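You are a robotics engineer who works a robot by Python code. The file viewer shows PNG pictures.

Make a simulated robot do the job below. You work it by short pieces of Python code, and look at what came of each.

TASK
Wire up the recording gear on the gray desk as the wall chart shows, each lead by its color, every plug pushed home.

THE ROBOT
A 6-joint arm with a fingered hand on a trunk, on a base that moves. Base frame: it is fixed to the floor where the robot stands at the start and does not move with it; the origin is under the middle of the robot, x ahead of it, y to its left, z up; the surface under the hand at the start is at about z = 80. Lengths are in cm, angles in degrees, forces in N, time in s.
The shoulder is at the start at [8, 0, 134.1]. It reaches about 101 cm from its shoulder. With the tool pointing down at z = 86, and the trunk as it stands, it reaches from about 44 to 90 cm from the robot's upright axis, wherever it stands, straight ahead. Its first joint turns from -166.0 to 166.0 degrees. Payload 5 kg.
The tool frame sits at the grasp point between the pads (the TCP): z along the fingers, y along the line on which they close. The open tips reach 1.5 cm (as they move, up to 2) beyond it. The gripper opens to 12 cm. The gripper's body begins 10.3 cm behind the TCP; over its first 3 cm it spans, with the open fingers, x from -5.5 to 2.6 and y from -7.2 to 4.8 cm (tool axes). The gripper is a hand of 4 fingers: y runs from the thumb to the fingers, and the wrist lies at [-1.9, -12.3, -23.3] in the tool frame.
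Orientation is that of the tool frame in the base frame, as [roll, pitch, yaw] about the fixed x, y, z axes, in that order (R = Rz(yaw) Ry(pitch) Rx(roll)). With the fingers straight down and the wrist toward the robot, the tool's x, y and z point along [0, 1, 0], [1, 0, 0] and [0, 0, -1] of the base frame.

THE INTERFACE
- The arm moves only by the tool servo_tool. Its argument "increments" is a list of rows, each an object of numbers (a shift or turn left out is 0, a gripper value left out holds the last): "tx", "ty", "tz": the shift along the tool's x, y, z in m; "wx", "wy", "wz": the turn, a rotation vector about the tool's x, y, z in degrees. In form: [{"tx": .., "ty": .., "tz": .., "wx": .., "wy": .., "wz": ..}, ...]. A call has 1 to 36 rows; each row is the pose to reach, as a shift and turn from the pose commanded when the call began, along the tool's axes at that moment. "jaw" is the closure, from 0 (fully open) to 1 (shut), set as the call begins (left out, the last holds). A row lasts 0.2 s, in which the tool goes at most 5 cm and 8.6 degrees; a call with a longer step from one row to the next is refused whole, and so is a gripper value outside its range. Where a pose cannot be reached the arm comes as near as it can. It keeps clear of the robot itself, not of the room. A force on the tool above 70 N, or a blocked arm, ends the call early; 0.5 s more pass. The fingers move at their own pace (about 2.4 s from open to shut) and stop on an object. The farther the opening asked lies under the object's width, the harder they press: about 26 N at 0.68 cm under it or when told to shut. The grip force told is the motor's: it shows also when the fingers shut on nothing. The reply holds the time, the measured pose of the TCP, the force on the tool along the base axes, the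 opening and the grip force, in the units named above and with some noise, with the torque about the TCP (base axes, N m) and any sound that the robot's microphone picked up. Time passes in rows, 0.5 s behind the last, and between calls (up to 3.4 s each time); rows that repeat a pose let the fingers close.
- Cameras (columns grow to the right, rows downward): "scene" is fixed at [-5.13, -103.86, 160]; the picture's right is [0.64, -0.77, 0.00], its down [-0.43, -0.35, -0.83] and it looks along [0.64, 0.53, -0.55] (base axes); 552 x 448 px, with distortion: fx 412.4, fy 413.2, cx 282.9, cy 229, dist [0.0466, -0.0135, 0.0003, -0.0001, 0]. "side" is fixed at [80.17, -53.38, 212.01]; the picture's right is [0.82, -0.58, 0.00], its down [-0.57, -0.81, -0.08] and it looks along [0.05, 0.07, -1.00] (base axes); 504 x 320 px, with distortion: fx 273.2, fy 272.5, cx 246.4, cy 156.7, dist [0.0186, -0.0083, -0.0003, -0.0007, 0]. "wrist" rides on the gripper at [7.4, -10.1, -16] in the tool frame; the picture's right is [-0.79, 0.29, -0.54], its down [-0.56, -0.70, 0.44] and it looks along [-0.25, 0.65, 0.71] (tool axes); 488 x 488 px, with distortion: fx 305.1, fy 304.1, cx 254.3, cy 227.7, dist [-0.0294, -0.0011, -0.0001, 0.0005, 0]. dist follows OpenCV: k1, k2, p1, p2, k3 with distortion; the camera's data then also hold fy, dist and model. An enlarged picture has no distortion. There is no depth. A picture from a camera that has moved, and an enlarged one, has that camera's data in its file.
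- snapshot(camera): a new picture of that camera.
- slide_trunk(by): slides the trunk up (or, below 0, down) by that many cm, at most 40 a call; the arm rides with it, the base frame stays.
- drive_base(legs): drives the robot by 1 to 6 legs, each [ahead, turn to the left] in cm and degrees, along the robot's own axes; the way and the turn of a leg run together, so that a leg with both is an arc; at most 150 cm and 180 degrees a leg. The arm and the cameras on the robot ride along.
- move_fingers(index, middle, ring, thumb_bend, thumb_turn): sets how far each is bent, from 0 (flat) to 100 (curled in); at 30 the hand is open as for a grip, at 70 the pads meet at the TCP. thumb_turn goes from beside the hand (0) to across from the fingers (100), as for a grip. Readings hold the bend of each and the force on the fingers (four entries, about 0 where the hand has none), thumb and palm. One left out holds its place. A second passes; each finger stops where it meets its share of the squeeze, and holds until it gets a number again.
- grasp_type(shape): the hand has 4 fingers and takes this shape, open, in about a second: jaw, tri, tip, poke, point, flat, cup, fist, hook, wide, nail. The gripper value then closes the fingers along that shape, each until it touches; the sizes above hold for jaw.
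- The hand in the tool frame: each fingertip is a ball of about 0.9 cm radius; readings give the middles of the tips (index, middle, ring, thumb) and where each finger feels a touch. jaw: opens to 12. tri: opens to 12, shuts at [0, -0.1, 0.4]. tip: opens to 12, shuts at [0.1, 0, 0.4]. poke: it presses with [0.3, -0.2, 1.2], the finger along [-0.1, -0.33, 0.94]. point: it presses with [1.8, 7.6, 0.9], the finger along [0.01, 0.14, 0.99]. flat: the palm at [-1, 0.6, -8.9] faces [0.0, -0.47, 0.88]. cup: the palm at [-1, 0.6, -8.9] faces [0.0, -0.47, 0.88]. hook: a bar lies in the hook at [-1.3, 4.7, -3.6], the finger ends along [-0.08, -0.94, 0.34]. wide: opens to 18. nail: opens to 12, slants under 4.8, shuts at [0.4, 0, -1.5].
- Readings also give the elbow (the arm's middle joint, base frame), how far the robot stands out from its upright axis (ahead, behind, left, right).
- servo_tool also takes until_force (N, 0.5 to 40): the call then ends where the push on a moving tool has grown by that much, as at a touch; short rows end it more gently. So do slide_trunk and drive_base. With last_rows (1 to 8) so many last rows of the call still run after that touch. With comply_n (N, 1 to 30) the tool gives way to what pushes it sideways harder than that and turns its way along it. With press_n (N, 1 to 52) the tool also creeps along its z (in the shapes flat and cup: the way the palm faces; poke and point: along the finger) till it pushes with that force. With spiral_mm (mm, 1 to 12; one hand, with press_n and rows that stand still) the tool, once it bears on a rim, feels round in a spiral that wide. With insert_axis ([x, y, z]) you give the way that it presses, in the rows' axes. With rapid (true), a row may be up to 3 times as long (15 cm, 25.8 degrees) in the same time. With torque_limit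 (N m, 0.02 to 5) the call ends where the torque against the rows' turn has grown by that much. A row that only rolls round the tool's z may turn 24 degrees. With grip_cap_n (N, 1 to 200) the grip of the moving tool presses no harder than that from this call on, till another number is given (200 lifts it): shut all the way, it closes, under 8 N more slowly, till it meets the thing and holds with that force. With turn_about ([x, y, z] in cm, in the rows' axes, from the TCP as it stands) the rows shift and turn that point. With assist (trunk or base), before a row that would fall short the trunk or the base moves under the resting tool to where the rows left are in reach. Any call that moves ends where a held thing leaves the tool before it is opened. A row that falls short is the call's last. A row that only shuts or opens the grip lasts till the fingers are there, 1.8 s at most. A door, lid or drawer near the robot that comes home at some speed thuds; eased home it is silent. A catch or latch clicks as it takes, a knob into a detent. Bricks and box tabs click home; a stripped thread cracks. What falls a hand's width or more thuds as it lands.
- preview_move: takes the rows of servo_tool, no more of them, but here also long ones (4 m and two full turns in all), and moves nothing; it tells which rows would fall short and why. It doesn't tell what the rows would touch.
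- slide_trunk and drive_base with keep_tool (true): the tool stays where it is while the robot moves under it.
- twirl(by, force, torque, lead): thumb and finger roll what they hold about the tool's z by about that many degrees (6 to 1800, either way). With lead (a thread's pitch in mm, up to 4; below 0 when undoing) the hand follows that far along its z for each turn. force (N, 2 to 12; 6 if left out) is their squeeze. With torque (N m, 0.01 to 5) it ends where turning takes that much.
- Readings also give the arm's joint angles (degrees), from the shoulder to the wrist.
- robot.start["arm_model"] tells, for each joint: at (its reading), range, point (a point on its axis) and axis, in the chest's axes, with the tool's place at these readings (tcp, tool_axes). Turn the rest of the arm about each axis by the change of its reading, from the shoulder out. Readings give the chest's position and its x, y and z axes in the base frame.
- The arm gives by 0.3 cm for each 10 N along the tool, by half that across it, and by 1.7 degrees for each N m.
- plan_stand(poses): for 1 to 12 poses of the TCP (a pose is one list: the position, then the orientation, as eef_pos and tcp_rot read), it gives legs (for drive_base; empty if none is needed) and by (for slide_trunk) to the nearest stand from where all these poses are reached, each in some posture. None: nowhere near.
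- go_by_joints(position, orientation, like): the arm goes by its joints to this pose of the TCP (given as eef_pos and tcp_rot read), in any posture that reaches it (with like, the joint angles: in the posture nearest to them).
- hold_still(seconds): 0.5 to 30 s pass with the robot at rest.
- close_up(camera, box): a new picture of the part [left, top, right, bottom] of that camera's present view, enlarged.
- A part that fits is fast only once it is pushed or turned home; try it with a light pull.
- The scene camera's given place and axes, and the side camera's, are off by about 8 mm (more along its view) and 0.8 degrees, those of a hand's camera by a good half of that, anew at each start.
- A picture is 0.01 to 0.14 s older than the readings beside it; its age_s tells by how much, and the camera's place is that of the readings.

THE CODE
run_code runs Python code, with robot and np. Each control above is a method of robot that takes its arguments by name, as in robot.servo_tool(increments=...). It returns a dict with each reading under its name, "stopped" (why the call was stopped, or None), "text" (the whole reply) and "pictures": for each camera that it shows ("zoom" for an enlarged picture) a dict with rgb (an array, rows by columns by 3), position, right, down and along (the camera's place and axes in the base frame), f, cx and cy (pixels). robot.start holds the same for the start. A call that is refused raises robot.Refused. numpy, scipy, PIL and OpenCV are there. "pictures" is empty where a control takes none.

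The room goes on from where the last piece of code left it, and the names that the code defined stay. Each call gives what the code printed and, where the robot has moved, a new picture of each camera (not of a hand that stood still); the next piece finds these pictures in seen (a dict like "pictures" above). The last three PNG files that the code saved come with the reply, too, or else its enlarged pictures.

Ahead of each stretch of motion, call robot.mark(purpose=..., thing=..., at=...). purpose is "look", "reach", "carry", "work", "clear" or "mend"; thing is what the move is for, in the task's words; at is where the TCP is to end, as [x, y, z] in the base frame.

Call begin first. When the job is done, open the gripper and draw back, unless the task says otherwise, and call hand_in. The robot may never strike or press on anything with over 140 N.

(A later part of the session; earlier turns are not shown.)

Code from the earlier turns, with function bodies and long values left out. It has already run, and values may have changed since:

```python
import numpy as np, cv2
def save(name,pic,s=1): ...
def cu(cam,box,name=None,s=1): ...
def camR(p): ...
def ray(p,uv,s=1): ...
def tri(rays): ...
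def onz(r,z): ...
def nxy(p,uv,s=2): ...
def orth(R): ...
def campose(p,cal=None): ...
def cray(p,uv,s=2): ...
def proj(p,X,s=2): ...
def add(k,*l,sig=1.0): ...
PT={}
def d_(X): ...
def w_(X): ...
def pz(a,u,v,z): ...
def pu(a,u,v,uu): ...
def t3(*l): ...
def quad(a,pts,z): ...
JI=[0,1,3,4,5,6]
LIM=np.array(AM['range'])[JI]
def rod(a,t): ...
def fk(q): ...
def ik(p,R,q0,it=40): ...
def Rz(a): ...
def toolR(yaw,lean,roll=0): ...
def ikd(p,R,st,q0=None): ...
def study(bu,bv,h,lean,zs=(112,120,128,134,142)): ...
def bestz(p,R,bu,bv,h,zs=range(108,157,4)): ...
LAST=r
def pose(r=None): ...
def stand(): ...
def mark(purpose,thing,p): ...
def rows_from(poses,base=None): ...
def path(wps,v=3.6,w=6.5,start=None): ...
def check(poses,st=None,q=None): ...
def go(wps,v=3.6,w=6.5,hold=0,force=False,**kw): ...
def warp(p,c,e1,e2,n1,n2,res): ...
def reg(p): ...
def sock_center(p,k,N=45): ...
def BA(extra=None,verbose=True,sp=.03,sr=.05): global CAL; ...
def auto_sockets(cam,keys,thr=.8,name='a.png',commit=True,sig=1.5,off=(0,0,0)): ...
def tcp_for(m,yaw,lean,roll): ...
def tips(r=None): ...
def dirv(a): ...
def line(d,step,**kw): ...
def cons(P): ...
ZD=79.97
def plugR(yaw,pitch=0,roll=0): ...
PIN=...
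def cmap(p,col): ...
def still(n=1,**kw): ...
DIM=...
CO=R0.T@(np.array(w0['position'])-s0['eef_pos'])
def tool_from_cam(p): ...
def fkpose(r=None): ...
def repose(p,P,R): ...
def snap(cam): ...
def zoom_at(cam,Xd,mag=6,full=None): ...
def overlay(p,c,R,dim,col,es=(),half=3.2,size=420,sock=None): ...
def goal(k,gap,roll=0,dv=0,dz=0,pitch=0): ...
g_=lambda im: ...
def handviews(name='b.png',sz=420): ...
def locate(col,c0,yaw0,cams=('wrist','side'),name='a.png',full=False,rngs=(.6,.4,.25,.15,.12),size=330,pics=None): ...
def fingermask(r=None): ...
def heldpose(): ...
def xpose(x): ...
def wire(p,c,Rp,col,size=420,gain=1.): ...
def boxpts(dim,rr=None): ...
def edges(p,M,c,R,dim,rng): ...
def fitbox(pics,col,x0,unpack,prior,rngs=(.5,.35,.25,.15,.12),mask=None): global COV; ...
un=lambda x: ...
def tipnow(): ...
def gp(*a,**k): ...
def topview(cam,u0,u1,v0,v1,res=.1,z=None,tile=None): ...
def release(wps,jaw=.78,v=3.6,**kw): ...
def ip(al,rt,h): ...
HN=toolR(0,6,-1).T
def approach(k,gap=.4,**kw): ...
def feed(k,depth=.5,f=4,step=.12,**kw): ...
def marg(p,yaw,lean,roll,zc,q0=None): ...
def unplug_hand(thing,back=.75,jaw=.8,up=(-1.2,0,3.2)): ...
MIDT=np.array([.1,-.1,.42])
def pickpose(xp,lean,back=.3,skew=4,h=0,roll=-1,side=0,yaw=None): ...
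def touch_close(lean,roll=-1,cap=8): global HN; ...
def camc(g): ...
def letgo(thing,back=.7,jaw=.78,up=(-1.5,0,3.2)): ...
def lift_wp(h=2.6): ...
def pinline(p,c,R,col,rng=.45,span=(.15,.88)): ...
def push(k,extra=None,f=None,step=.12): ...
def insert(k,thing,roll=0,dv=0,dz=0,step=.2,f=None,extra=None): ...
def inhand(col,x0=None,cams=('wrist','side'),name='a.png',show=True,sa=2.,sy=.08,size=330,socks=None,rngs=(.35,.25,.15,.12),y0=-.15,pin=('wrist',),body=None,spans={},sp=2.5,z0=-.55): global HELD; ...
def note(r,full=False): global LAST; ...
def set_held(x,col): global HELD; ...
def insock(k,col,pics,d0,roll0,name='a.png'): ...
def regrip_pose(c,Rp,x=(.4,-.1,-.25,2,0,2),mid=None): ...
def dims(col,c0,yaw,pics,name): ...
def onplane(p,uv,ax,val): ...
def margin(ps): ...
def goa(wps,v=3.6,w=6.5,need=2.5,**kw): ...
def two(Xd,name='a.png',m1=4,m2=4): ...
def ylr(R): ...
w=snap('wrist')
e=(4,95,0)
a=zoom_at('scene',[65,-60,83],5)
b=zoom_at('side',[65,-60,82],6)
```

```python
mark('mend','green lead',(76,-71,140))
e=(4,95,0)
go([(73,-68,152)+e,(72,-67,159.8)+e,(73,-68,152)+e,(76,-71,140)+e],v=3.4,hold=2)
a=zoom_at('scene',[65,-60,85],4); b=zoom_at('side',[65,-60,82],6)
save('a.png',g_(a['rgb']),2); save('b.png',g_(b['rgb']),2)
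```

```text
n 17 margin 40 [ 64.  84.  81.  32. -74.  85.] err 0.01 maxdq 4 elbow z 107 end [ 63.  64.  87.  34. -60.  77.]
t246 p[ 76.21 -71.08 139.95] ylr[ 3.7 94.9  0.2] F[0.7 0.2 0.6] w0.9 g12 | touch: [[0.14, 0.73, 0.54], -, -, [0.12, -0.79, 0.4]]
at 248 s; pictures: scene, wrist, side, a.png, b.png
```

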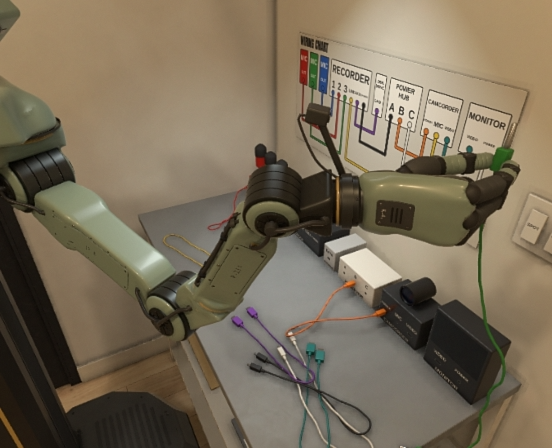

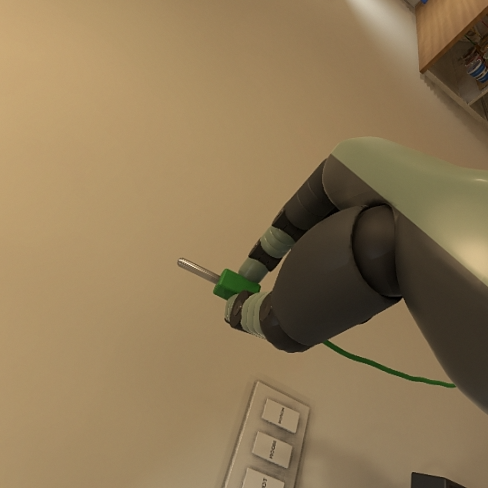

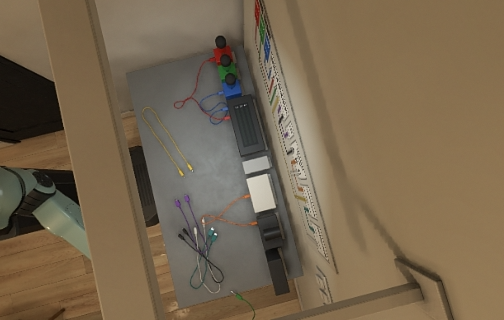

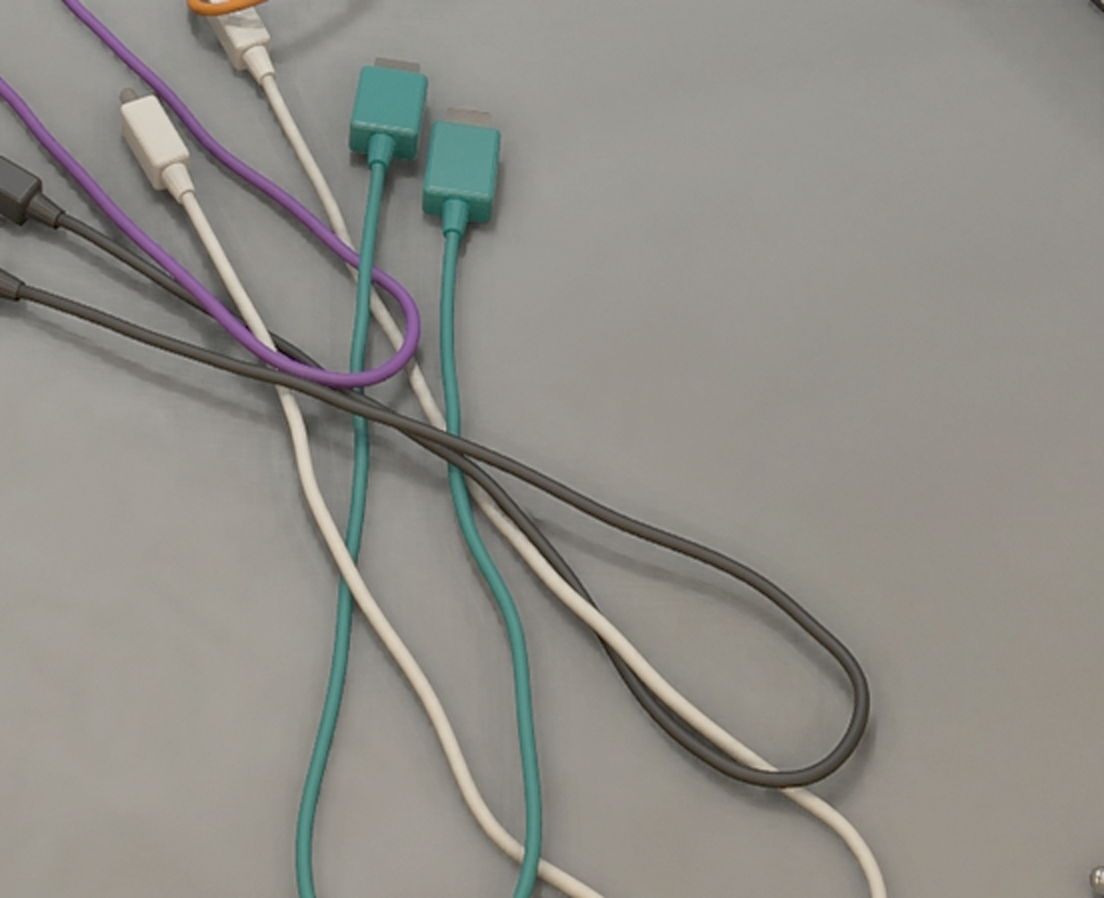

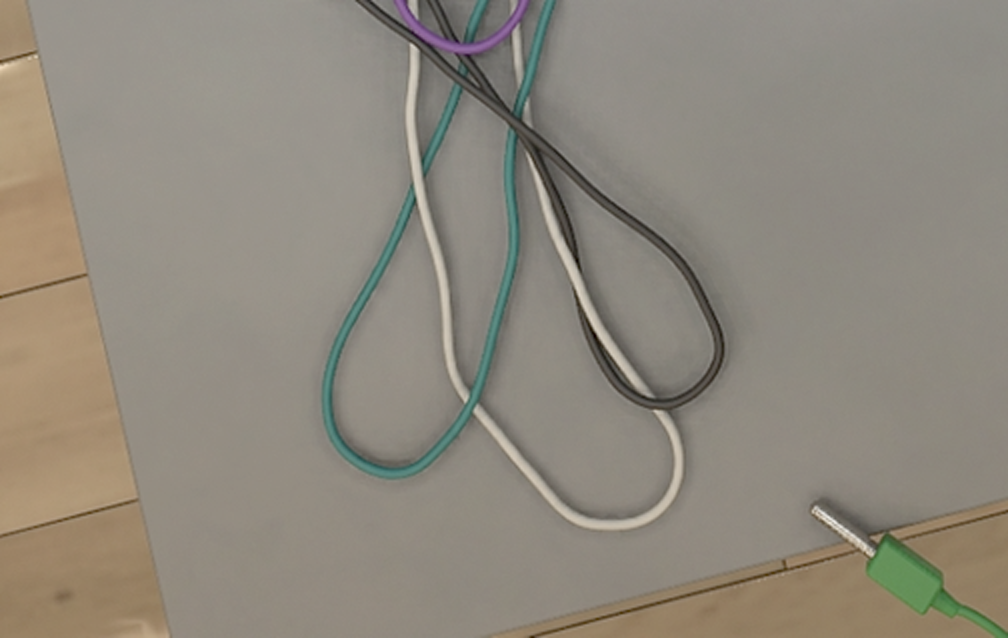

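```python
print(HELD['col'],HELD['x'].round(2))
x=inhand('gr',[0.51,-0.12,-0.46,3,0,6.5],cams=('wrist',),pin=('wrist',),body=('wrist',),size=448)
for ro in (20,30,35):
    g=goal('mG',2.0,roll=ro); print(ro,np.round(g,1)); print(camc(goal('mG',-3.1,roll=ro)))
im=topview('side',46,110,-80,48,res=.12); save('b.png',im)
```

```text
gr [ 0.51 -0.12 -0.46  3.07 -0.06  6.49]
inhand [ 0.57 -0.07 -0.35  1.07  0.78  5.74] line [4.9 3.7] n [48] ypr [11.2 83.6 -1.6]  pinres [-0.5  0.1]
20 [86.1 29.9 84.1 -0.6 10.9 14.2]
(array([ 95.4,  35.5, 103.3]), array([ 84.9,  36.4, 109. ]))
30 [86.1 29.8 84.1 -0.6 10.7 24.2]
(array([ 95.4,  32. , 103.9]), array([ 85. ,  31.9, 109.7]))
35 [86.1 29.7 84.1 -0.7 10.6 29.2]
(array([ 95.5,  30.2, 104. ]), array([ 85. ,  29.6, 109.7]))
at 248 s; pictures: a.png, b.png
```

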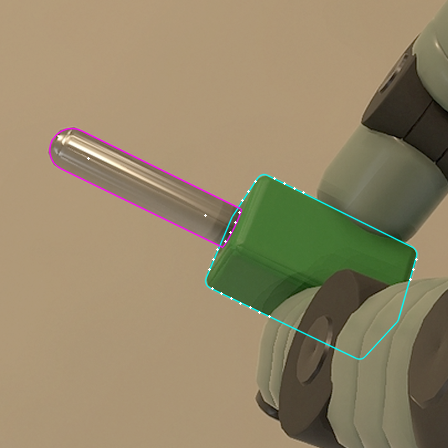

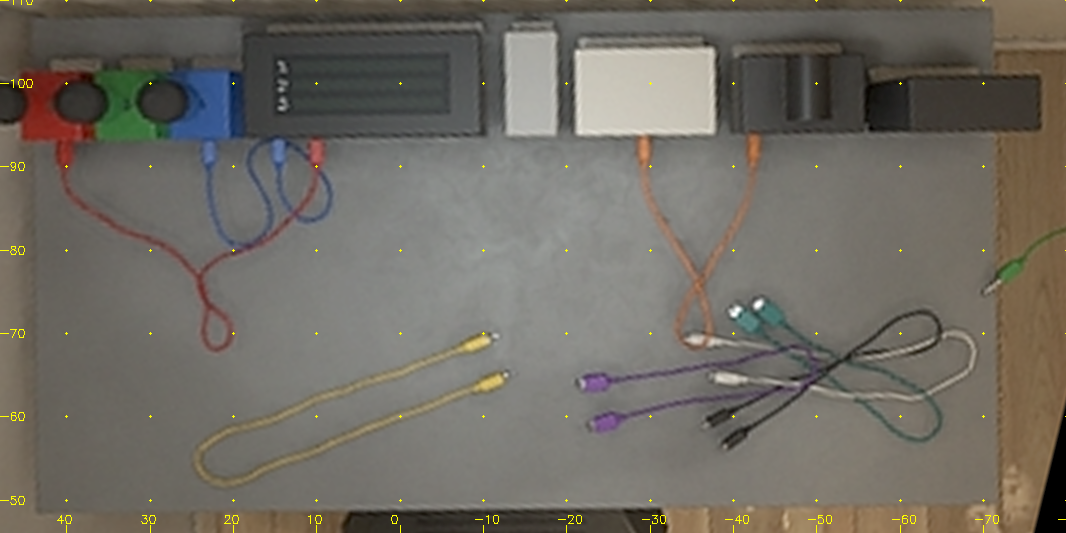

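```python
gG=goal('mG',2.0,roll=30)
W1=[(76.5,-69,153,4,95,0),(78,-61,161,6,95,0),(81,-42,162.5,10,95,0),(85,-18,160,15,92,0),(86,-11,152,18,88,0),(78,-7.5,143.5,20,82,0)]
W2=[(72,-2,134,22,72,0),(68,7,124,22,58,4),(69,18,112,18,42,10),(76,27,99,10,24,18),(83,29.8,88.5,1,12,23),gG]
ps=path(W1+W2,3.6); check(ps)
q=np.array(LAST['joint angles'])[JI]
for i,(p,R) in enumerate(ps):
    q,e=ikd(p,R,stand(),q)
    if i%4==0: print(i,p.round(0),ylr(R).round(0),q.round(),round(e,2),(p+R@CO).round(0), np.round(fk(q)[2][2][2]+stand()[3]))
```

```text
n 50 margin -19 [ -47.   44.  111.  -51. -134.   95.] err 0.01 maxdq 8 elbow z 96 end [ -36.   53.   57.  -17. -110.  127.]
0 [ 76. -71. 141.] [ 4. 95.  0.] [ 62.  65.  86.  33. -61.  78.] 0.01 [ 59. -62. 147.] 109.0
4 [ 77. -69. 154.] [ 4. 95.  0.] [ 61.  80.  79.  30. -67.  83.] 0.0 [ 59. -60. 160.] 120.0
8 [ 79. -58. 162.] [ 7. 95.  0.] [ 54.  86.  86.  24. -79.  90.] 0.0 [ 61. -50. 167.] 124.0
12 [ 81. -44. 162.] [10. 95.  0.] [ 41.  86. 100.  13. -92.  94.] 0.0 [ 63. -36. 168.] 124.0
16 [ 83. -30. 162.] [12. 94.  0.] [  23.   86.  109.   -2. -102.   92.] 0.0 [ 65. -23. 168.] 124.0
20 [ 85. -16. 159.] [16. 91.  0.] [   3.   84.  113.  -19. -105.   85.] 0.0 [ 67. -11. 166.] 123.0
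24 [ 83.  -9. 148.] [19. 85.  0.] [  -6.   72.  128.  -26. -112.   78.] 0.0 [ 65.  -5. 156.] 114.0
28 [ 74.  -4. 138.] [21. 76.  0.] [ -17.   67.  145.  -42. -126.   61.] 0.0 [ 57.  -0. 149.] 111.0
32 [ 69.   4. 127.] [22. 63.  2.] [ -38.   58.  149.  -70. -125.   47.] 0.0 [ 55.   8. 142.] 105.0
36 [ 68.  13. 117.] [20. 49.  7.] [ -48.   47.  137.  -73. -128.   63.] 0.0 [ 59.  18. 135.] 98.0
40 [ 71.  22. 107.] [15. 34. 13.] [ -49.   44.  117.  -58. -134.   88.] 0.0 [ 67.  27. 126.] 96.0
44 [78. 28. 96.] [ 7. 20. 20.] [ -42.   47.   89.  -32. -129.  113.] 0.0 [ 79.  32. 116.] 98.0
48 [86. 30. 85.] [-0. 11. 24.] [ -36.   53.   59.  -17. -112.  126.] 0.0 [ 90.  32. 105.] 102.0
at 248 s; pictures: none, as the robot has not moved
```

```python
print(LIM)
def optpath(wps,free,v=3.6,w=6.5,need=5,wt=(1,1,1),iters=1):
    "tune the attitudes of the waypoints in free for joint margin, staying near the given ones"
    from scipy.optimize import minimize
    W0=np.array(wps,float); st=stand(); q0=np.array(LAST['joint angles'])[JI]
    def mk(x):
        W=W0.copy(); W[free,3:]+=x.reshape(-1,3); return [tuple(r) for r in W]
    W=W0.copy(); q=q0
    for i in range(len(W)):
        if i in free:
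            def c(d):
                qq,e=ikd(W0[i,:3],toolR(*(W0[i,3:]+d)),st,q); m=np.minimum(qq-LIM[:,0],LIM[:,1]-qq)
                return (np.maximum(0,need+2-m)**2).sum()*30+((d*wt)**2).sum()+e*1e3
            r=minimize(c,np.zeros(3),method='Powell',options=dict(xtol=.3,ftol=1e-3,maxfev=250)); W[i,3:]+=r.x
        q,e=ikd(W[i,:3],toolR(*W[i,3:]),st,q)
    W=[tuple(r) for r in W.round(2)]; return W
W=optpath(W1+W2,list(range(3,11)),wt=(.6,1,1))
for w in W: print(np.round(w,1))
check(path(W))
```

```text
[[-164.  164.]
 [ -66.  124.]
 [   2.  147.]
 [-164.  164.]
 [-115.  115.]
 [-172.  172.]]
[ 76.5 -69.  153.    4.   95.    0. ]
[ 78. -61. 161.   6.  95.   0.]
[ 81.  -42.  162.5  10.   95.    0. ]
[ 85. -18. 160.  15.  92.  -0.]
[ 86. -11. 152.  18.  88.   0.]
[ 78.   -7.5 143.5  10.9  85.5  -2.7]
[ 72.   -2.  134.    3.9  72.2  -2.1]
[ 68.    7.  124.    7.6  64.1  -3.8]
[ 69.   18.  112.   24.6  58.4  -2.7]
[76.  27.  99.  32.2 43.4  7.2]
[83.  29.8 88.5 19.9 27.7 22.1]
[86.1 29.8 84.1 -0.6 10.7 24.2]
n 53 margin 5 [ -36.   53.   57.  -17. -110.  127.] err 0.01 maxdq 10 elbow z 89 end [ -36.   53.   57.  -17. -110.  127.]
at 248 s; pictures: none, as the robot has not moved
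```

```python
def links(ps,every=3,st=None):
    st=st or stand(); q=np.array(LAST['joint angles'])[JI]
    for i,(p,R) in enumerate(ps):
        q,e=ikd(p,R,st,q); pts=fk(q)[2]; f=lambda x:(Rz(st[2])@x+[st[0],st[1],st[3]]).round(0)
        if i%every==0 or i==len(ps)-1: print(i,p.round(0),ylr(R).round(0),q.round(),'elb',f(pts[2]),'wr',f(pts[4]),'cam',(p+R@CO).round(0))
links(path(W)[24:])
```

```text
0 [ 83.  -9. 148.] [15. 87. -1.] [  -9.   71.  128.  -33. -108.   77.] elb [ 64.  -2. 113.] wr [ 57.  -3. 147.] cam [ 65.  -3. 156.]
3 [ 76.  -6. 140.] [ 8. 82. -3.] [ -24.   63.  140.  -58. -108.   64.] elb [ 60.   7. 108.] wr [ 51.   3. 141.] cam [ 59.   3. 149.]
6 [ 71.  -1. 132.] [ 4. 70. -2.] [ -39.   57.  141.  -80. -108.   58.] elb [ 53.  15. 104.] wr [ 48.  10. 138.] cam [ 58.   9. 144.]
9 [ 68.   6. 125.] [ 7. 65. -4.] [ -51.   47.  141.  -88. -108.   63.] elb [45. 17. 98.] wr [ 45.  16. 132.] cam [ 55.  16. 138.]
12 [ 68.  14. 117.] [18. 61. -3.] [ -55.   36.  139.  -78. -110.   74.] elb [40. 14. 92.] wr [ 44.  19. 126.] cam [ 55.  21. 131.]
15 [ 70.  21. 109.] [27. 56. -2.] [ -55.   29.  132.  -64. -108.   85.] elb [38. 10. 89.] wr [ 46.  22. 120.] cam [ 57.  26. 124.]
18 [ 75.  26. 101.] [32. 46.  5.] [ -50.   30.  119.  -48. -109.   93.] elb [40. 10. 90.] wr [ 53.  26. 117.] cam [ 65.  30. 118.]
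21 [80. 29. 93.] [27. 35. 16.] [ -43.   35.  100.  -32. -109.  105.] elb [44. 10. 92.] wr [ 64.  28. 113.] cam [ 75.  32. 112.]
24 [84. 30. 87.] [15. 23. 23.] [ -38.   43.   78.  -23. -109.  116.] elb [49. 11. 96.] wr [ 73.  30. 111.] cam [ 84.  32. 107.]
27 [86. 30. 84.] [ 1. 12. 24.] [ -36.   52.   58.  -17. -110.  126.] elb [ 53.  12. 101.] wr [ 79.  32. 110.] cam [ 90.  32. 104.]
28 [86. 30. 84.] [-1. 11. 24.] [ -36.   53.   57.  -17. -110.  127.] elb [ 53.  12. 102.] wr [ 80.  32. 110.] cam [ 90.  32. 104.]
at 248 s; pictures: none, as the robot has not moved
```

```python
WG=W
mark('carry','green lead',WG[6][:3])
go(WG[:7],v=3.6)
im=topview('side',46,110,-80,48,res=.12); save('a.png',im)
```

```text
n 32 margin 6 [ -31.   61.  141.  -69. -107.   60.] err 0.01 maxdq 9 elbow z 105 end [ -36.   59.  140.  -77. -108.   58.]
t255 p[ 71.88  -1.73 134.09] ylr[ 3.9 72.1 -2.3] F[-0.8 -0.4  0.4] w0.9 g12 | touch: [[0.35, 0.65, 0.53], -, -, [0.1, -0.81, 0.41]]
at 256 s; pictures: scene, wrist, side, a.png
```

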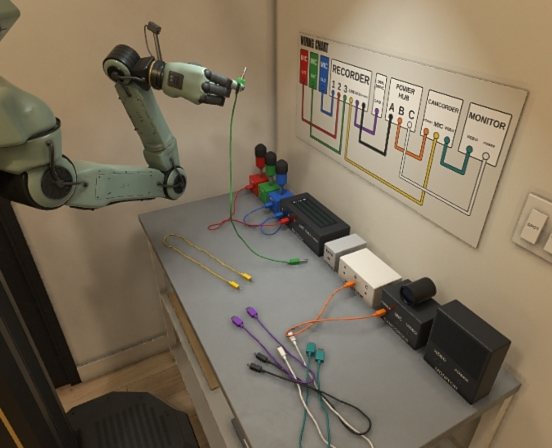

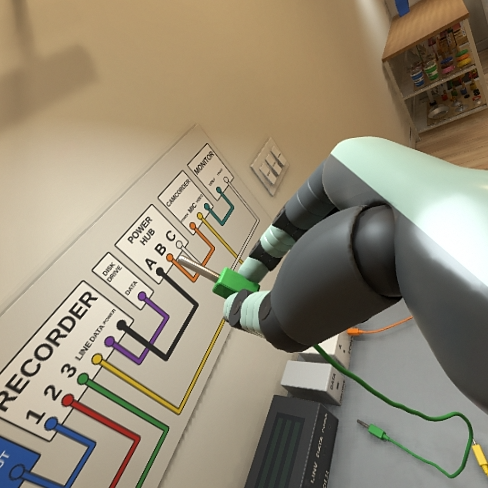

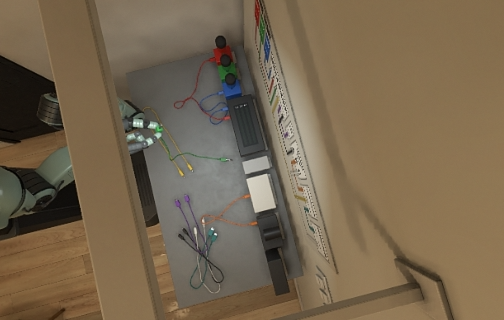

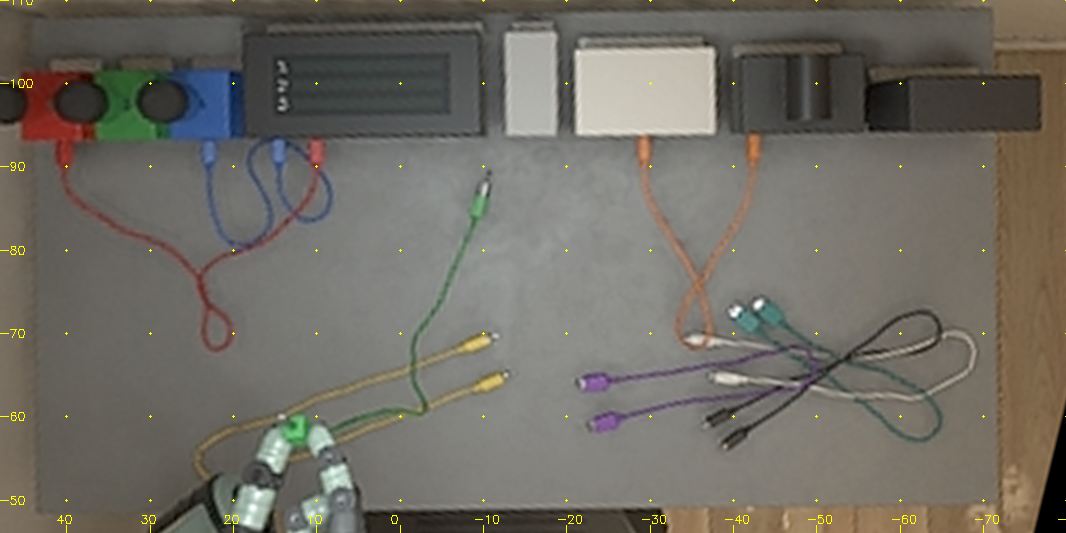

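```python
W=optpath([(73,8,123,10,62,0),(75,18,110,18,48,4),(79,27,97,18,32,14),(83.5,29.8,88,10,19,22),gG],[0,1,2,3],wt=(.6,1,1))
for w in W: print(np.round(w,1))
links(path(W),4)
mark('carry','green plug to the green mic',gG[:3])
go(W,v=3.6,grip_cap_n=200)
x=inhand('gr',HELD['x'],cams=('wrist','side','scene'),pin=('wrist','scene'),body=('wrist',),socks='mG')
```

```text
[ 73.    8.  123.    9.   64.8  -2.6]
[ 75.   18.  110.   22.4  55.   -1.1]
[79.  27.  97.  28.6 41.2  9.9]
[83.5 29.8 88.  19.5 26.7 21.6]
[86.1 29.8 84.1 -0.6 10.7 24.2]
0 [ 72.  -1. 133.] [ 4. 72. -2.] [ -38.   58.  140.  -78. -108.   59.] elb [ 54.  14. 105.] wr [ 48.  10. 138.] cam [ 58.   9. 145.]
4 [ 73.   8. 124.] [ 9. 65. -3.] [ -46.   45.  135.  -78. -108.   72.] elb [47. 14. 97.] wr [ 49.  17. 131.] cam [ 60.  16. 137.]
8 [ 75.  16. 112.] [20. 57. -2.] [ -48.   34.  130.  -65. -109.   83.] elb [42. 11. 92.] wr [ 51.  21. 123.] cam [ 62.  23. 127.]
12 [ 77.  25. 101.] [28. 46.  5.] [ -47.   32.  115.  -49. -108.   95.] elb [42. 10. 91.] wr [ 56.  26. 117.] cam [ 68.  29. 119.]
16 [82. 29. 90.] [23. 31. 19.] [ -41.   38.   91.  -28. -108.  109.] elb [46. 10. 93.] wr [ 68.  29. 112.] cam [ 79.  32. 110.]
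20 [86. 30. 84.] [ 5. 14. 24.] [ -37.   50.   63.  -19. -110.  123.] elb [ 52.  12. 100.] wr [ 78.  31. 110.] cam [ 89.  32. 104.]
22 [86. 30. 84.] [-1. 11. 24.] [ -36.   53.   57.  -17. -110.  127.] elb [ 53.  12. 102.] wr [ 80.  32. 110.] cam [ 90.  32. 104.]
n 23 margin 5 [ -36.   53.   57.  -17. -110.  127.] err 0.00 maxdq 7 elbow z 90 end [ -36.   53.   57.  -17. -110.  127.]
t261 p[86.27 29.76 84.2 ] ylr[-0.7 10.4 24.3] F[-0.   0.3 -0.4] w0.9 g12 | touch: [[0.24, 0.69, 0.51], -, -, [0.1, -0.74, 0.42]]
inhand [ 0.61 -0.1  -0.44 -0.74  0.31  6.23] line [4.2 3.6] n [48] ypr [-0.9 -1.4 30.6] tip-sock [-1.74 -0.19 -0.13] pinres [-1.   0.6  0.2 -0.5]
at 261 s; pictures: scene, wrist, side, a.png
```

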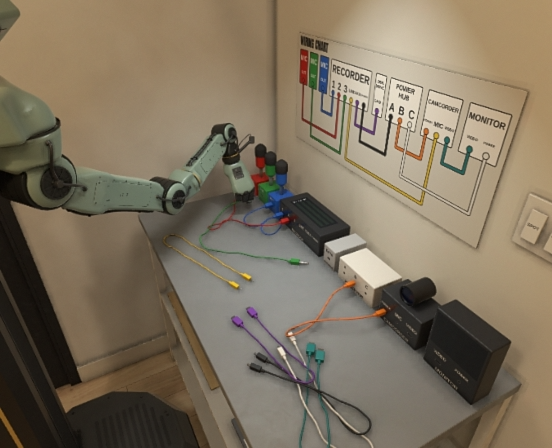

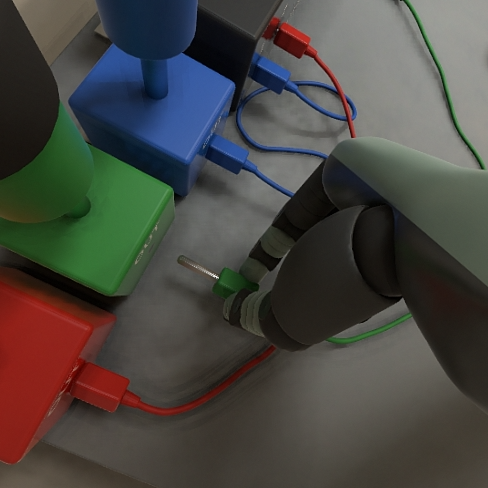

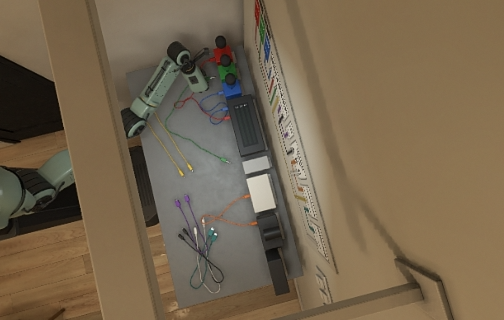

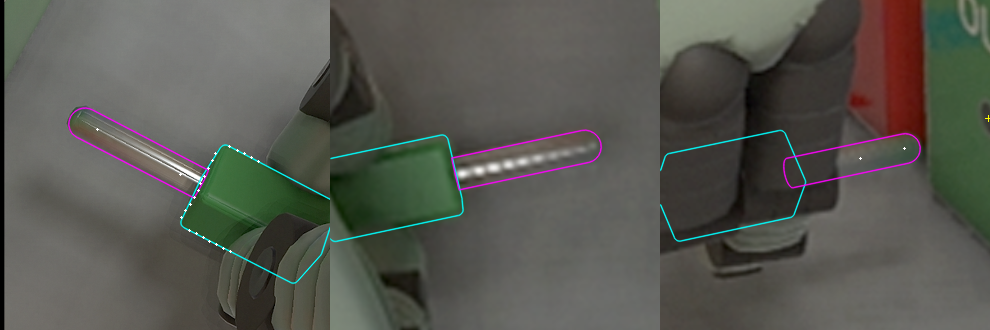

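```python
r=insert('mG','green plug into the green mic',roll=30)
two(d_(PT['mG'])-[2,0,0],'a.png',6,6)
```

```text
n 3 margin 6 [ -36.   54.   55.  -17. -109.  126.] err 0.00 maxdq 2 elbow z 102 end [ -36.   55.   53.  -18. -107.  125.]
t262 p[87.42 29.72 84.09] ylr[ 1.4 12.3 23.8] F[0.  0.2 0.7] w0.8 g12 | touch: [[0.13, 0.77, 0.57], -, -, [0.19, -0.82, 0.43]]
tip-sock [-0.57 -0.11 -0.09]
t264 p[88.72 29.87 84.28] ylr[ 1.3 12.3 23.8] F[-1.1 -1.4 -0.3] w0.9 g12 | touch: [[0.15, 0.71, 0.47], -, -, [0.15, -0.77, 0.47]]
tip-sock [0.73 0.04 0.1 ]
t268 p[91.18 29.84 84.3 ] ylr[ 1.1 11.5 24.1] F[-7.3 -0.2  0.1] w0.9 g26 STOP:force | touch: [[0.27, 0.84, 0.54], -, -, [-0.05, -0.64, 0.25]] | heard: snap
tip-sock [3.17 0.01 0.06]
at 268 s; pictures: scene, wrist, side, a.png
```

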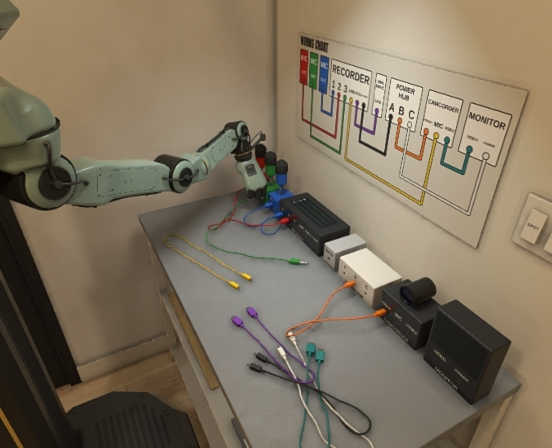

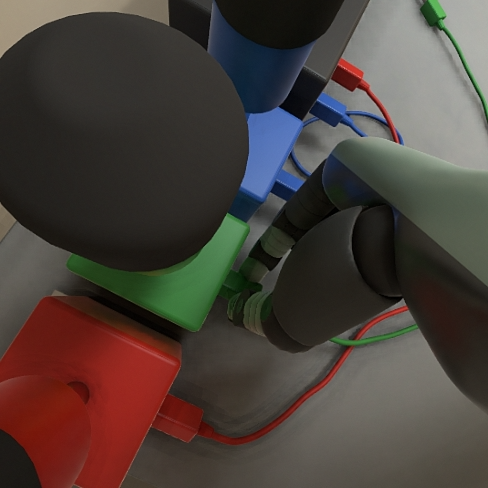

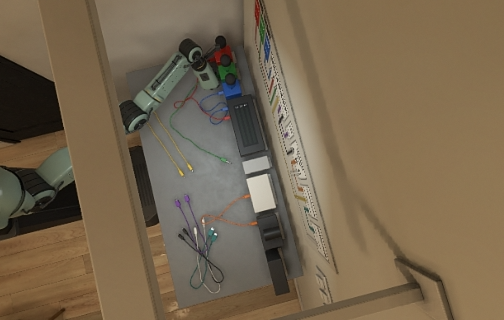

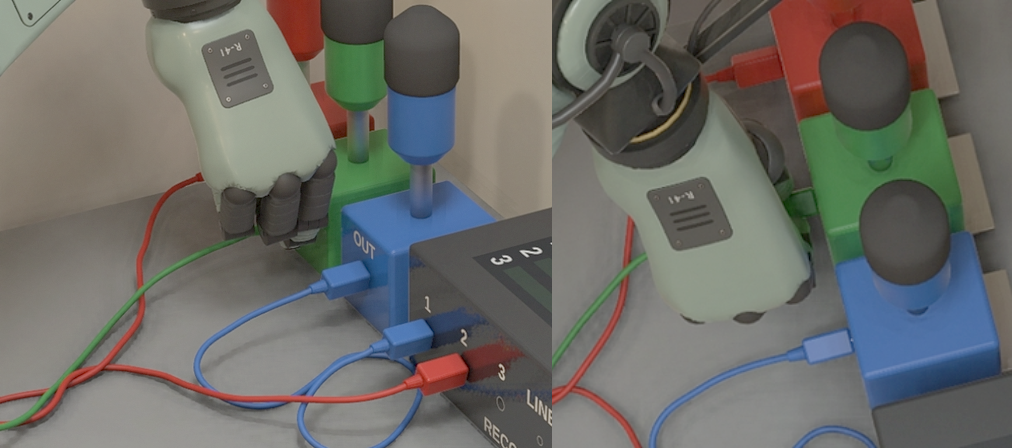

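```python
xG=locate('gr',[85.3,-9.5],-17,cams=('side','scene'))
save('b.png',topview('side',52,82,-72,-18,res=.05))
save('c.png',topview('scene',52,82,-72,-18,res=.05))
```

```text
gr [ 85.38  -9.84 -38.95] [81, 95]
at 268 s; pictures: a.png, b.png, c.png
```

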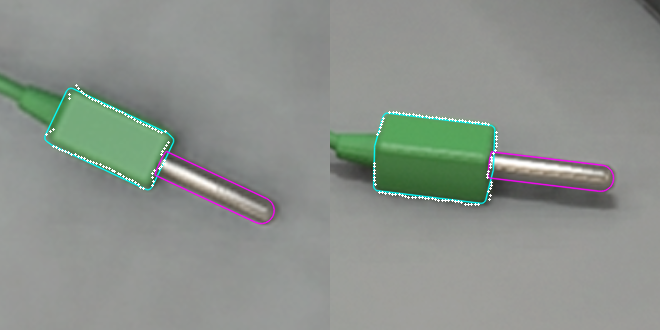

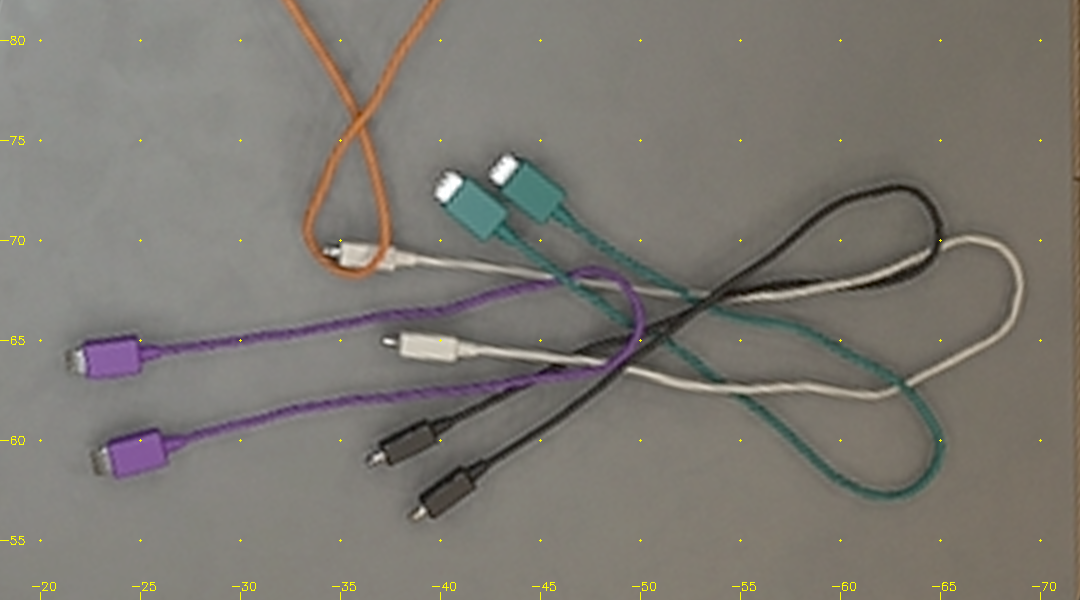

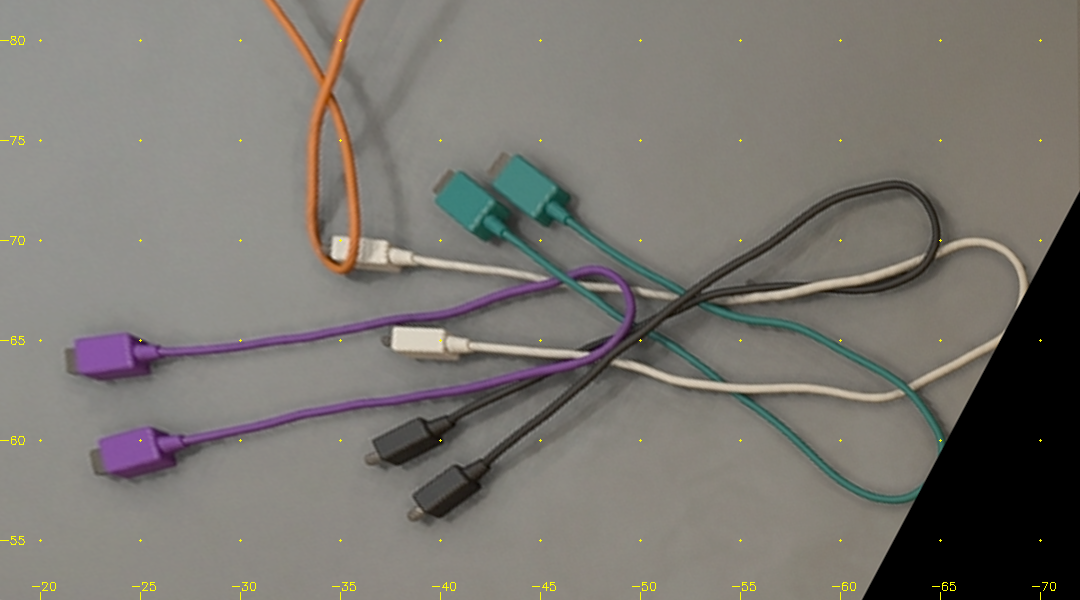

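```python
st=stand()
pk=pickpose(xG,11,back=.35,skew=3)
print(np.round(pk,1))
for zc in (123,127,131,135,139,143,147,151):
    print(zc,'G1',marg(pk[:3],*pk[3:],zc),'r3',marg([86.5,4.8,84.1],0,11,0,zc),marg([91.5,4.8,84.1],0,11,0,zc),'rL',marg([91.5,.3,84.1],0,6,0,zc),'dD',marg([92,-16.3,84.1],0,6,0,zc),'hC',marg([92,-34.3,84.1],0,6,0,zc),'cM',marg([92.3,-46.7,84.1],0,6,0,zc),'cV',marg([92.3,-51.3,84.1],0,6,0,zc),'P2',marg([59.3,-25,81],95,6,0,zc),'T1',marg([71.7,-42,81],45,6,0,zc),'ye1',marg([69,-9.4,81],-66,6,0,zc),'ye2',marg([64.3,-11.3,81],-66,6,0,zc))
```

```text
[ 84.9  -9.6  81.4 -42.   11.   -1. ]
123 G1 -13(63,-128,127) r3 -2(77,-117,97) 3(64,-111,101) rL 1(63,-113,94) dD 7(72,-107,80) hC 17(68,-97,70) cM 28(54,-86,65) cV 34(46,-80,65) P2 5(134,-109,-28) T1 22(111,-92,8) ye1 -38(92,-153,141) ye2 -41(103,-156,133)
127 G1 -8(58,-123,132) r3 1(74,-113,101) 7(60,-107,104) rL 5(59,-109,98) dD 11(69,-103,84) hC 21(65,-93,73) cM 33(50,-81,68) cV 38(40,-75,68) P2 11(130,-103,-32) T1 29(108,-85,8) ye1 -33(89,-148,147) ye2 -36(99,-151,141)
131 G1 -3(52,-118,136) r3 5(70,-109,105) 11(55,-103,108) rL 10(54,-104,102) dD 15(64,-99,87) hC 26(60,-88,76) cM 38(44,-76,72) cV 30(32,-69,72) P2 18(125,-96,-36) T1 35(104,-79,8) ye1 -27(84,-142,152) ye2 -30(95,-145,147)
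135 G1 2(44,-112,140) r3 9(65,-105,109) 17(48,-97,113) rL 15(48,-99,106) dD 20(59,-94,91) hC 31(54,-83,80) cM 33(35,-69,76) cV -- P2 24(120,-90,-40) T1 42(99,-72,8) ye1 -22(79,-137,155) ye2 -25(90,-140,151)
139 G1 10(32,-104,145) r3 15(58,-99,113) 23(38,-91,118) rL 22(38,-92,111) dD 25(52,-89,95) hC 37(47,-77,84) cM 9(11,-56,87) cV -- P2 30(114,-84,-44) T1 48(94,-66,8) ye1 -16(73,-131,158) ye2 -19(85,-134,155)
143 G1 -- r3 21(50,-93,118) 18(20,-81,126) rL 18(20,-82,119) dD 32(42,-82,100) hC 33(35,-70,89) cM -- cV -- P2 36(108,-78,-47) T1 55(87,-59,8) ye1 -9(66,-124,161) ye2 -13(78,-128,158)
147 G1 -- r3 28(38,-86,124) -- rL -- dD 24(26,-73,108) hC -- cM -- cV -- P2 42(102,-72,-51) T1 61(80,-53,8) ye1 -2(57,-117,163) ye2 -6(71,-121,160)
151 G1 -- r3 -- -- rL -- dD -- hC -- cM -- cV -- P2 47(94,-67,-55) T1 69(72,-45,8) ye1 5(46,-108,166) ye2 0(62,-114,163)
at 268 s; pictures: none, as the robot has not moved
```

```python
for zc in (132,133,134,135):
    s=[]
    for sk,ro,le in ((3,-1,11),(-2,0,11),(-2,2,12),(-5,2,12)):
        pk=pickpose(xG,le,back=.35,skew=sk,roll=ro); s.append(marg(pk[:3],*pk[3:],zc))
    print(zc,s,'cV',marg([92.8,-51.3,84.1],-4,5,0,zc),marg([92.8,-51.3,84.1],-8,6,-3,zc))
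print(DIM,PIN,MIDT,CO)
```

```text
132 ['-2(50,-117,137)', '-1(56,-116,131)', '-1(60,-116,131)', '0(62,-115,128)'] cV -- --
133 ['0(48,-115,138)', '0(55,-114,132)', '0(58,-114,132)', '0(60,-114,129)'] cV -- --
134 ['0(46,-114,139)', '1(53,-113,133)', '1(57,-113,133)', '2(59,-112,130)'] cV -- --
135 ['2(44,-112,140)', '2(51,-112,134)', '3(55,-111,134)', '3(57,-111,131)'] cV -- --
{'or': (2.75, 1.17, 1.17), 'wh': (2.75, 1.17, 1.17), 'bk': (2.75, 1.17, 1.17), 'red': (2.75, 1.42, 1.42), 'bl': (2.75, 1.42, 1.42), 'gr': (2.75, 1.42, 1.42), 'ye': (2.7, 1.13, 1.15), 'pu': (2.65, 1.65, 1.15), 'te': (2.7, 2.05, 1.15)} {'or': (1.0, 0.55, 0.55), 'wh': (1.0, 0.55, 0.55), 'bk': (1.0, 0.55, 0.55), 'red': (3, 0.635, 0.635), 'bl': (3, 0.635, 0.635), 'gr': (3, 0.635, 0.635), 'ye': (1.5, 0.35, 0.35), 'pu': (1.15, 1.2, 0.45), 'te': (0.95, 1.4, 0.45)} [ 0.1  -0.1   0.42] [  7.38 -10.16 -16.11]
at 268 s; pictures: none, as the robot has not moved
```

```python
letgo('green plug in the green mic',back=.5,jaw=.8,up=(-2.5,0,2.5))
pk=pickpose(xG,11,back=.35,skew=3,h=.6)
mark('reach','free green plug',pk[:3])
note(robot.slide_trunk(by=14.5)); print(stand())
P,R=pose()
W=optpath([(85,14,99,-8,11,12),(84.5,-3,91,-28,11,3),(pk[0],pk[1],pk[2]+2.5)+pk[3:],pk],[0,1],need=3)
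print(np.round(W,1))
go(W,jaw=.76)
x=locate('gr',xG[:2],xG[2],cams=('wrist','side'))
a,b=tips(); print(a.round(2),b.round(2),((a+b)/2).round(2))
```

```text
t269 p[91.19 30.   84.27] ylr[ 1.4 12.2 23.9] F[2.9 0.6 0.2] w0.9 g26 | touch: [[0.26, 0.72, 0.52], -, -, [0.02, -0.71, 0.35]]
n 6 margin 7 [ -35.   57.   53.  -18. -108.  124.] err 0.00 maxdq 4 elbow z 104 end [ -35.   57.   53.  -18. -108.  124.]
t272 p[88.53 29.98 86.72] ylr[ 1.5 12.2 23.9] F[-0.2  0.8 -0.7] w2.6 g0
t274 p[ 88.5   30.1  101.21] ylr[ 1.5 12.2 23.9] F[-0.7  1.   1.2] w2.6 g0
(np.float64(17.041925788647905), np.float64(-8.624266079743686), np.float64(0.4354326106454603), np.float64(137.58))
[[ 85.   14.   99.    2.8  28.1  11.1]
 [ 84.5  -3.   91.  -17.3  24.1   4.9]
 [ 84.9  -9.6  84.5 -42.   11.   -1. ]
 [ 84.9  -9.6  82.  -42.   11.   -1. ]]
n 18 margin -1 [ -13.   38.   60.  -37. -116.  133.] err 0.01 maxdq 11 elbow z 103 end [ -11.   45.   40.  -31. -109.  143.]
Traceback (most recent call last):
  File "code114", line 8, in <module>
    go(W,jaw=.76)
    ~~^^^^^^^^^^^
  File "code14", line 46, in go
    if not check(ps) and not force: raise Exception('infeasible')
                                    ^^^^^^^^^^^^^^^^^^^^^^^^^^^^^
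Exception: infeasible
at 274 s; pictures: scene, wrist, side
```

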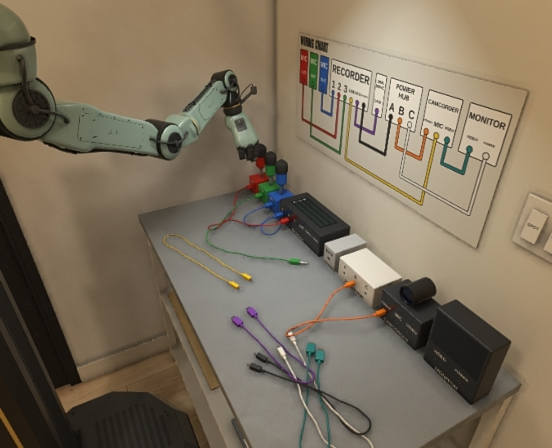

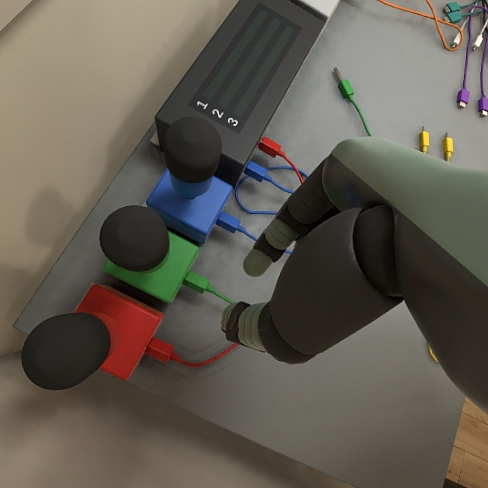

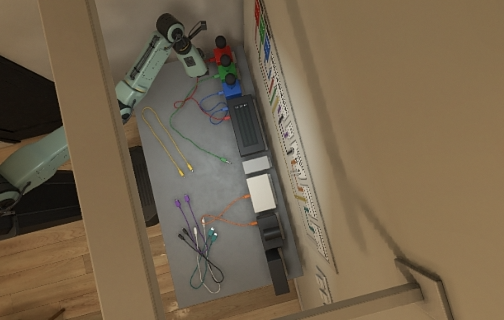

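```python
pk=pickpose(xG,11,back=.35,skew=2,h=.6)
W=[(85,14,98,5,24,10),(84.5,-3,90,-14,20,4),(pk[0]-.1,pk[1]+.2,pk[2]+2.2,-35,14,0),pk]
go(W,jaw=.76)
x=locate('gr',xG[:2],xG[2],cams=('wrist','side'))
a,b=tips(); print(a.round(2),b.round(2),((a+b)/2).round(2))
```

```text
n 17 margin 2 [ -34.   41.   80.  -33. -113.  115.] err 0.01 maxdq 10 elbow z 103 end [ -11.   44.   41.  -32. -109.  142.]
t278 p[84.75 -9.84 82.16] ylr[-40.8  11.2  -1.3] F[ 0.  -0.9  0.5] w2.9 g0
gr [ 85.41  -9.83 -38.78] [69, 90]
[ 83.33 -11.72  81.71] [86.47 -7.97 81.85] [84.9  -9.85 81.78]
at 278 s; pictures: scene, wrist, side, a.png
```

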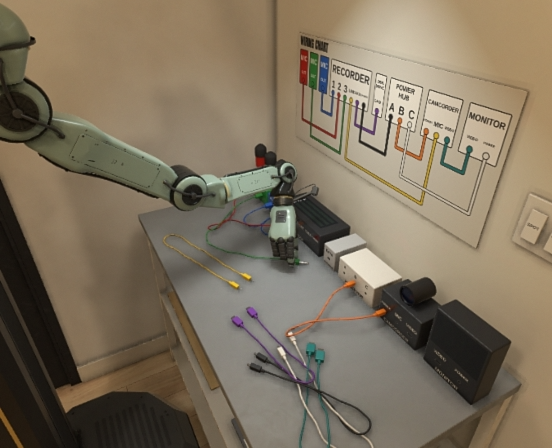

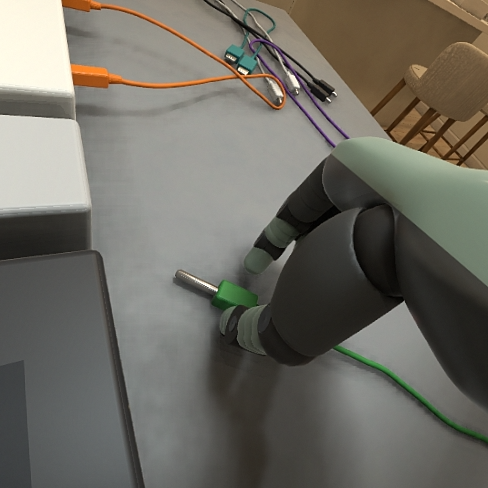

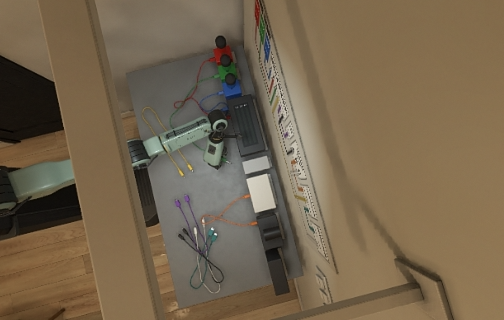

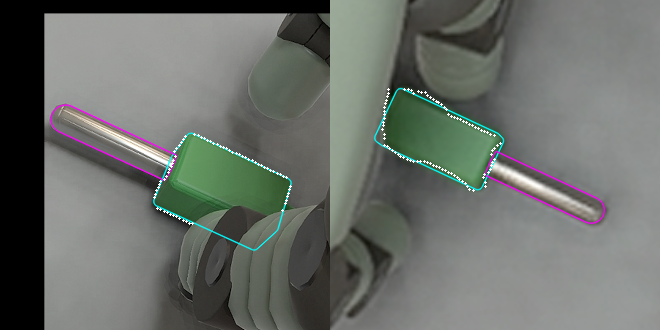

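```python
def touch_close(lean,roll=-1,cap=8,dxy=(0,0)):
    global HN
    r=line([dxy[0],dxy[1],-1.1],.22,until_force=2.5); a,b=tips(); print('tips',a.round(2),b.round(2))
    if min(a[2],b[2])>ZD+1.35: print('HIGH'); return False
    r=still(5,jaw=1,grip_cap_n=cap,press_n=3.5); HN=toolR(0,lean,roll).T
    return r['gripper_width']>.25
ok=touch_close(11,dxy=(.25,.25))
if ok: x=inhand('gr',[.4,-.12,-.45,3,0,5],cams=('wrist','side'),pin=(),body=('wrist',))
```

```text
t279 p[84.91 -9.41 81.61] ylr[-40.8  11.2  -1.1] F[-0.  -0.5  1.8] w2.7 g0 STOP:force | touch: [-, -, -, [-0.69, -2.66, 1.52]]
tips [ 83.49 -11.28  81.15] [86.64 -7.52 81.23]
t282 p[84.89 -9.46 81.56] ylr[-40.8  11.3  -1. ] F[0.5 1.  4.7] w0.9 g7 | touch: [[0.22, 0.69, 0.5], -, -, [-0.19, -1.05, 0.72]]
inhand [ 0.4  -0.04 -0.46  2.56 -0.12  4.28] line [ 2.3 -0.3] n [42] ypr [-38.2   0.2   4.3]  pinres []
at 282 s; pictures: scene, wrist, side, a.png
```

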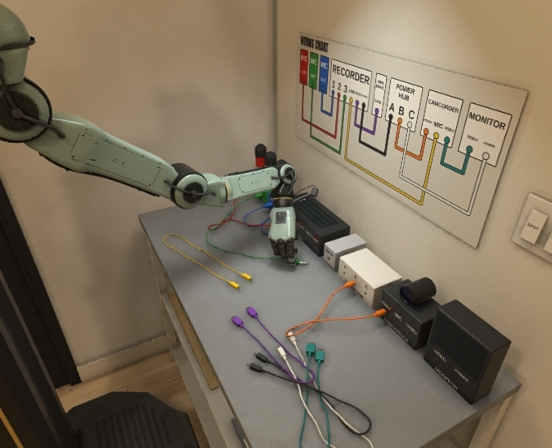

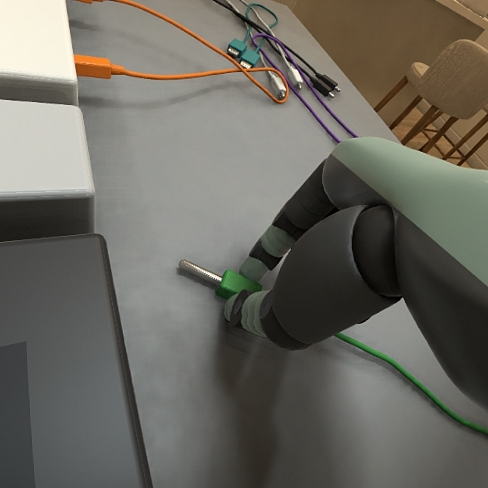

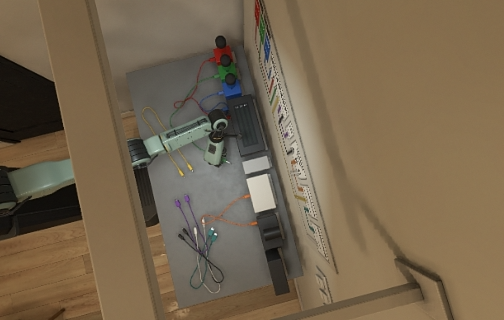

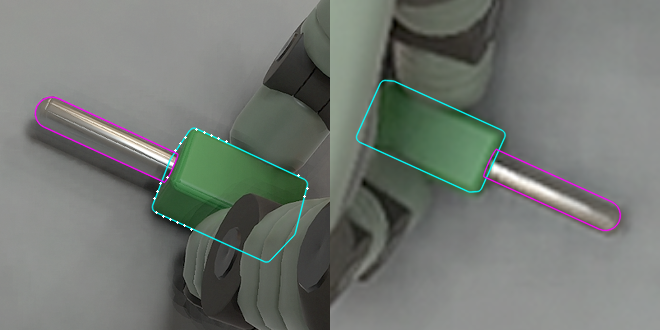

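```python
g=goal('r3',2.0,roll=4); print(np.round(g,1))
mark('carry','green plug to recorder input 3',g[:3])
lw=lift_wp(2.4); lw=lw[:3]+(lw[3]+5,lw[4]+2,lw[5])
goa([lw,(85,-3,86,-16,14,0),(85.3,3.3,85,-4,12,0),g],grip_cap_n=200)
x=inhand('gr',HELD['x'],cams=('wrist','side','scene'),pin=('wrist','scene'),body=('wrist',),socks='r3')
```

```text
[86.5  4.8 84.3 -2.  11.1 -1.3]
n 9 margin 3 [ -14.   36.   60.  -38. -112.  128.] err 0.00 maxdq 9 elbow z 105 end [ -25.   36.   59.  -40. -103.  114.]
t284 p[86.45  4.73 84.11] ylr[-2.2 10.6 -1.1] F[ 0.2 -0.2  0.1] w1.0 g12 | touch: [[0.17, 0.71, 0.52], -, -, [0.02, -0.8, 0.38]]
inhand [ 0.41 -0.14 -0.5   3.76  0.19  5.03] line [3.8 1.9] n [43] ypr [ 1.6 -0.2  5. ] tip-sock [-2.06  0.01 -0.24] pinres [-1.   0.2  1.8 -1.4]
at 284 s; pictures: scene, wrist, side, a.png
```

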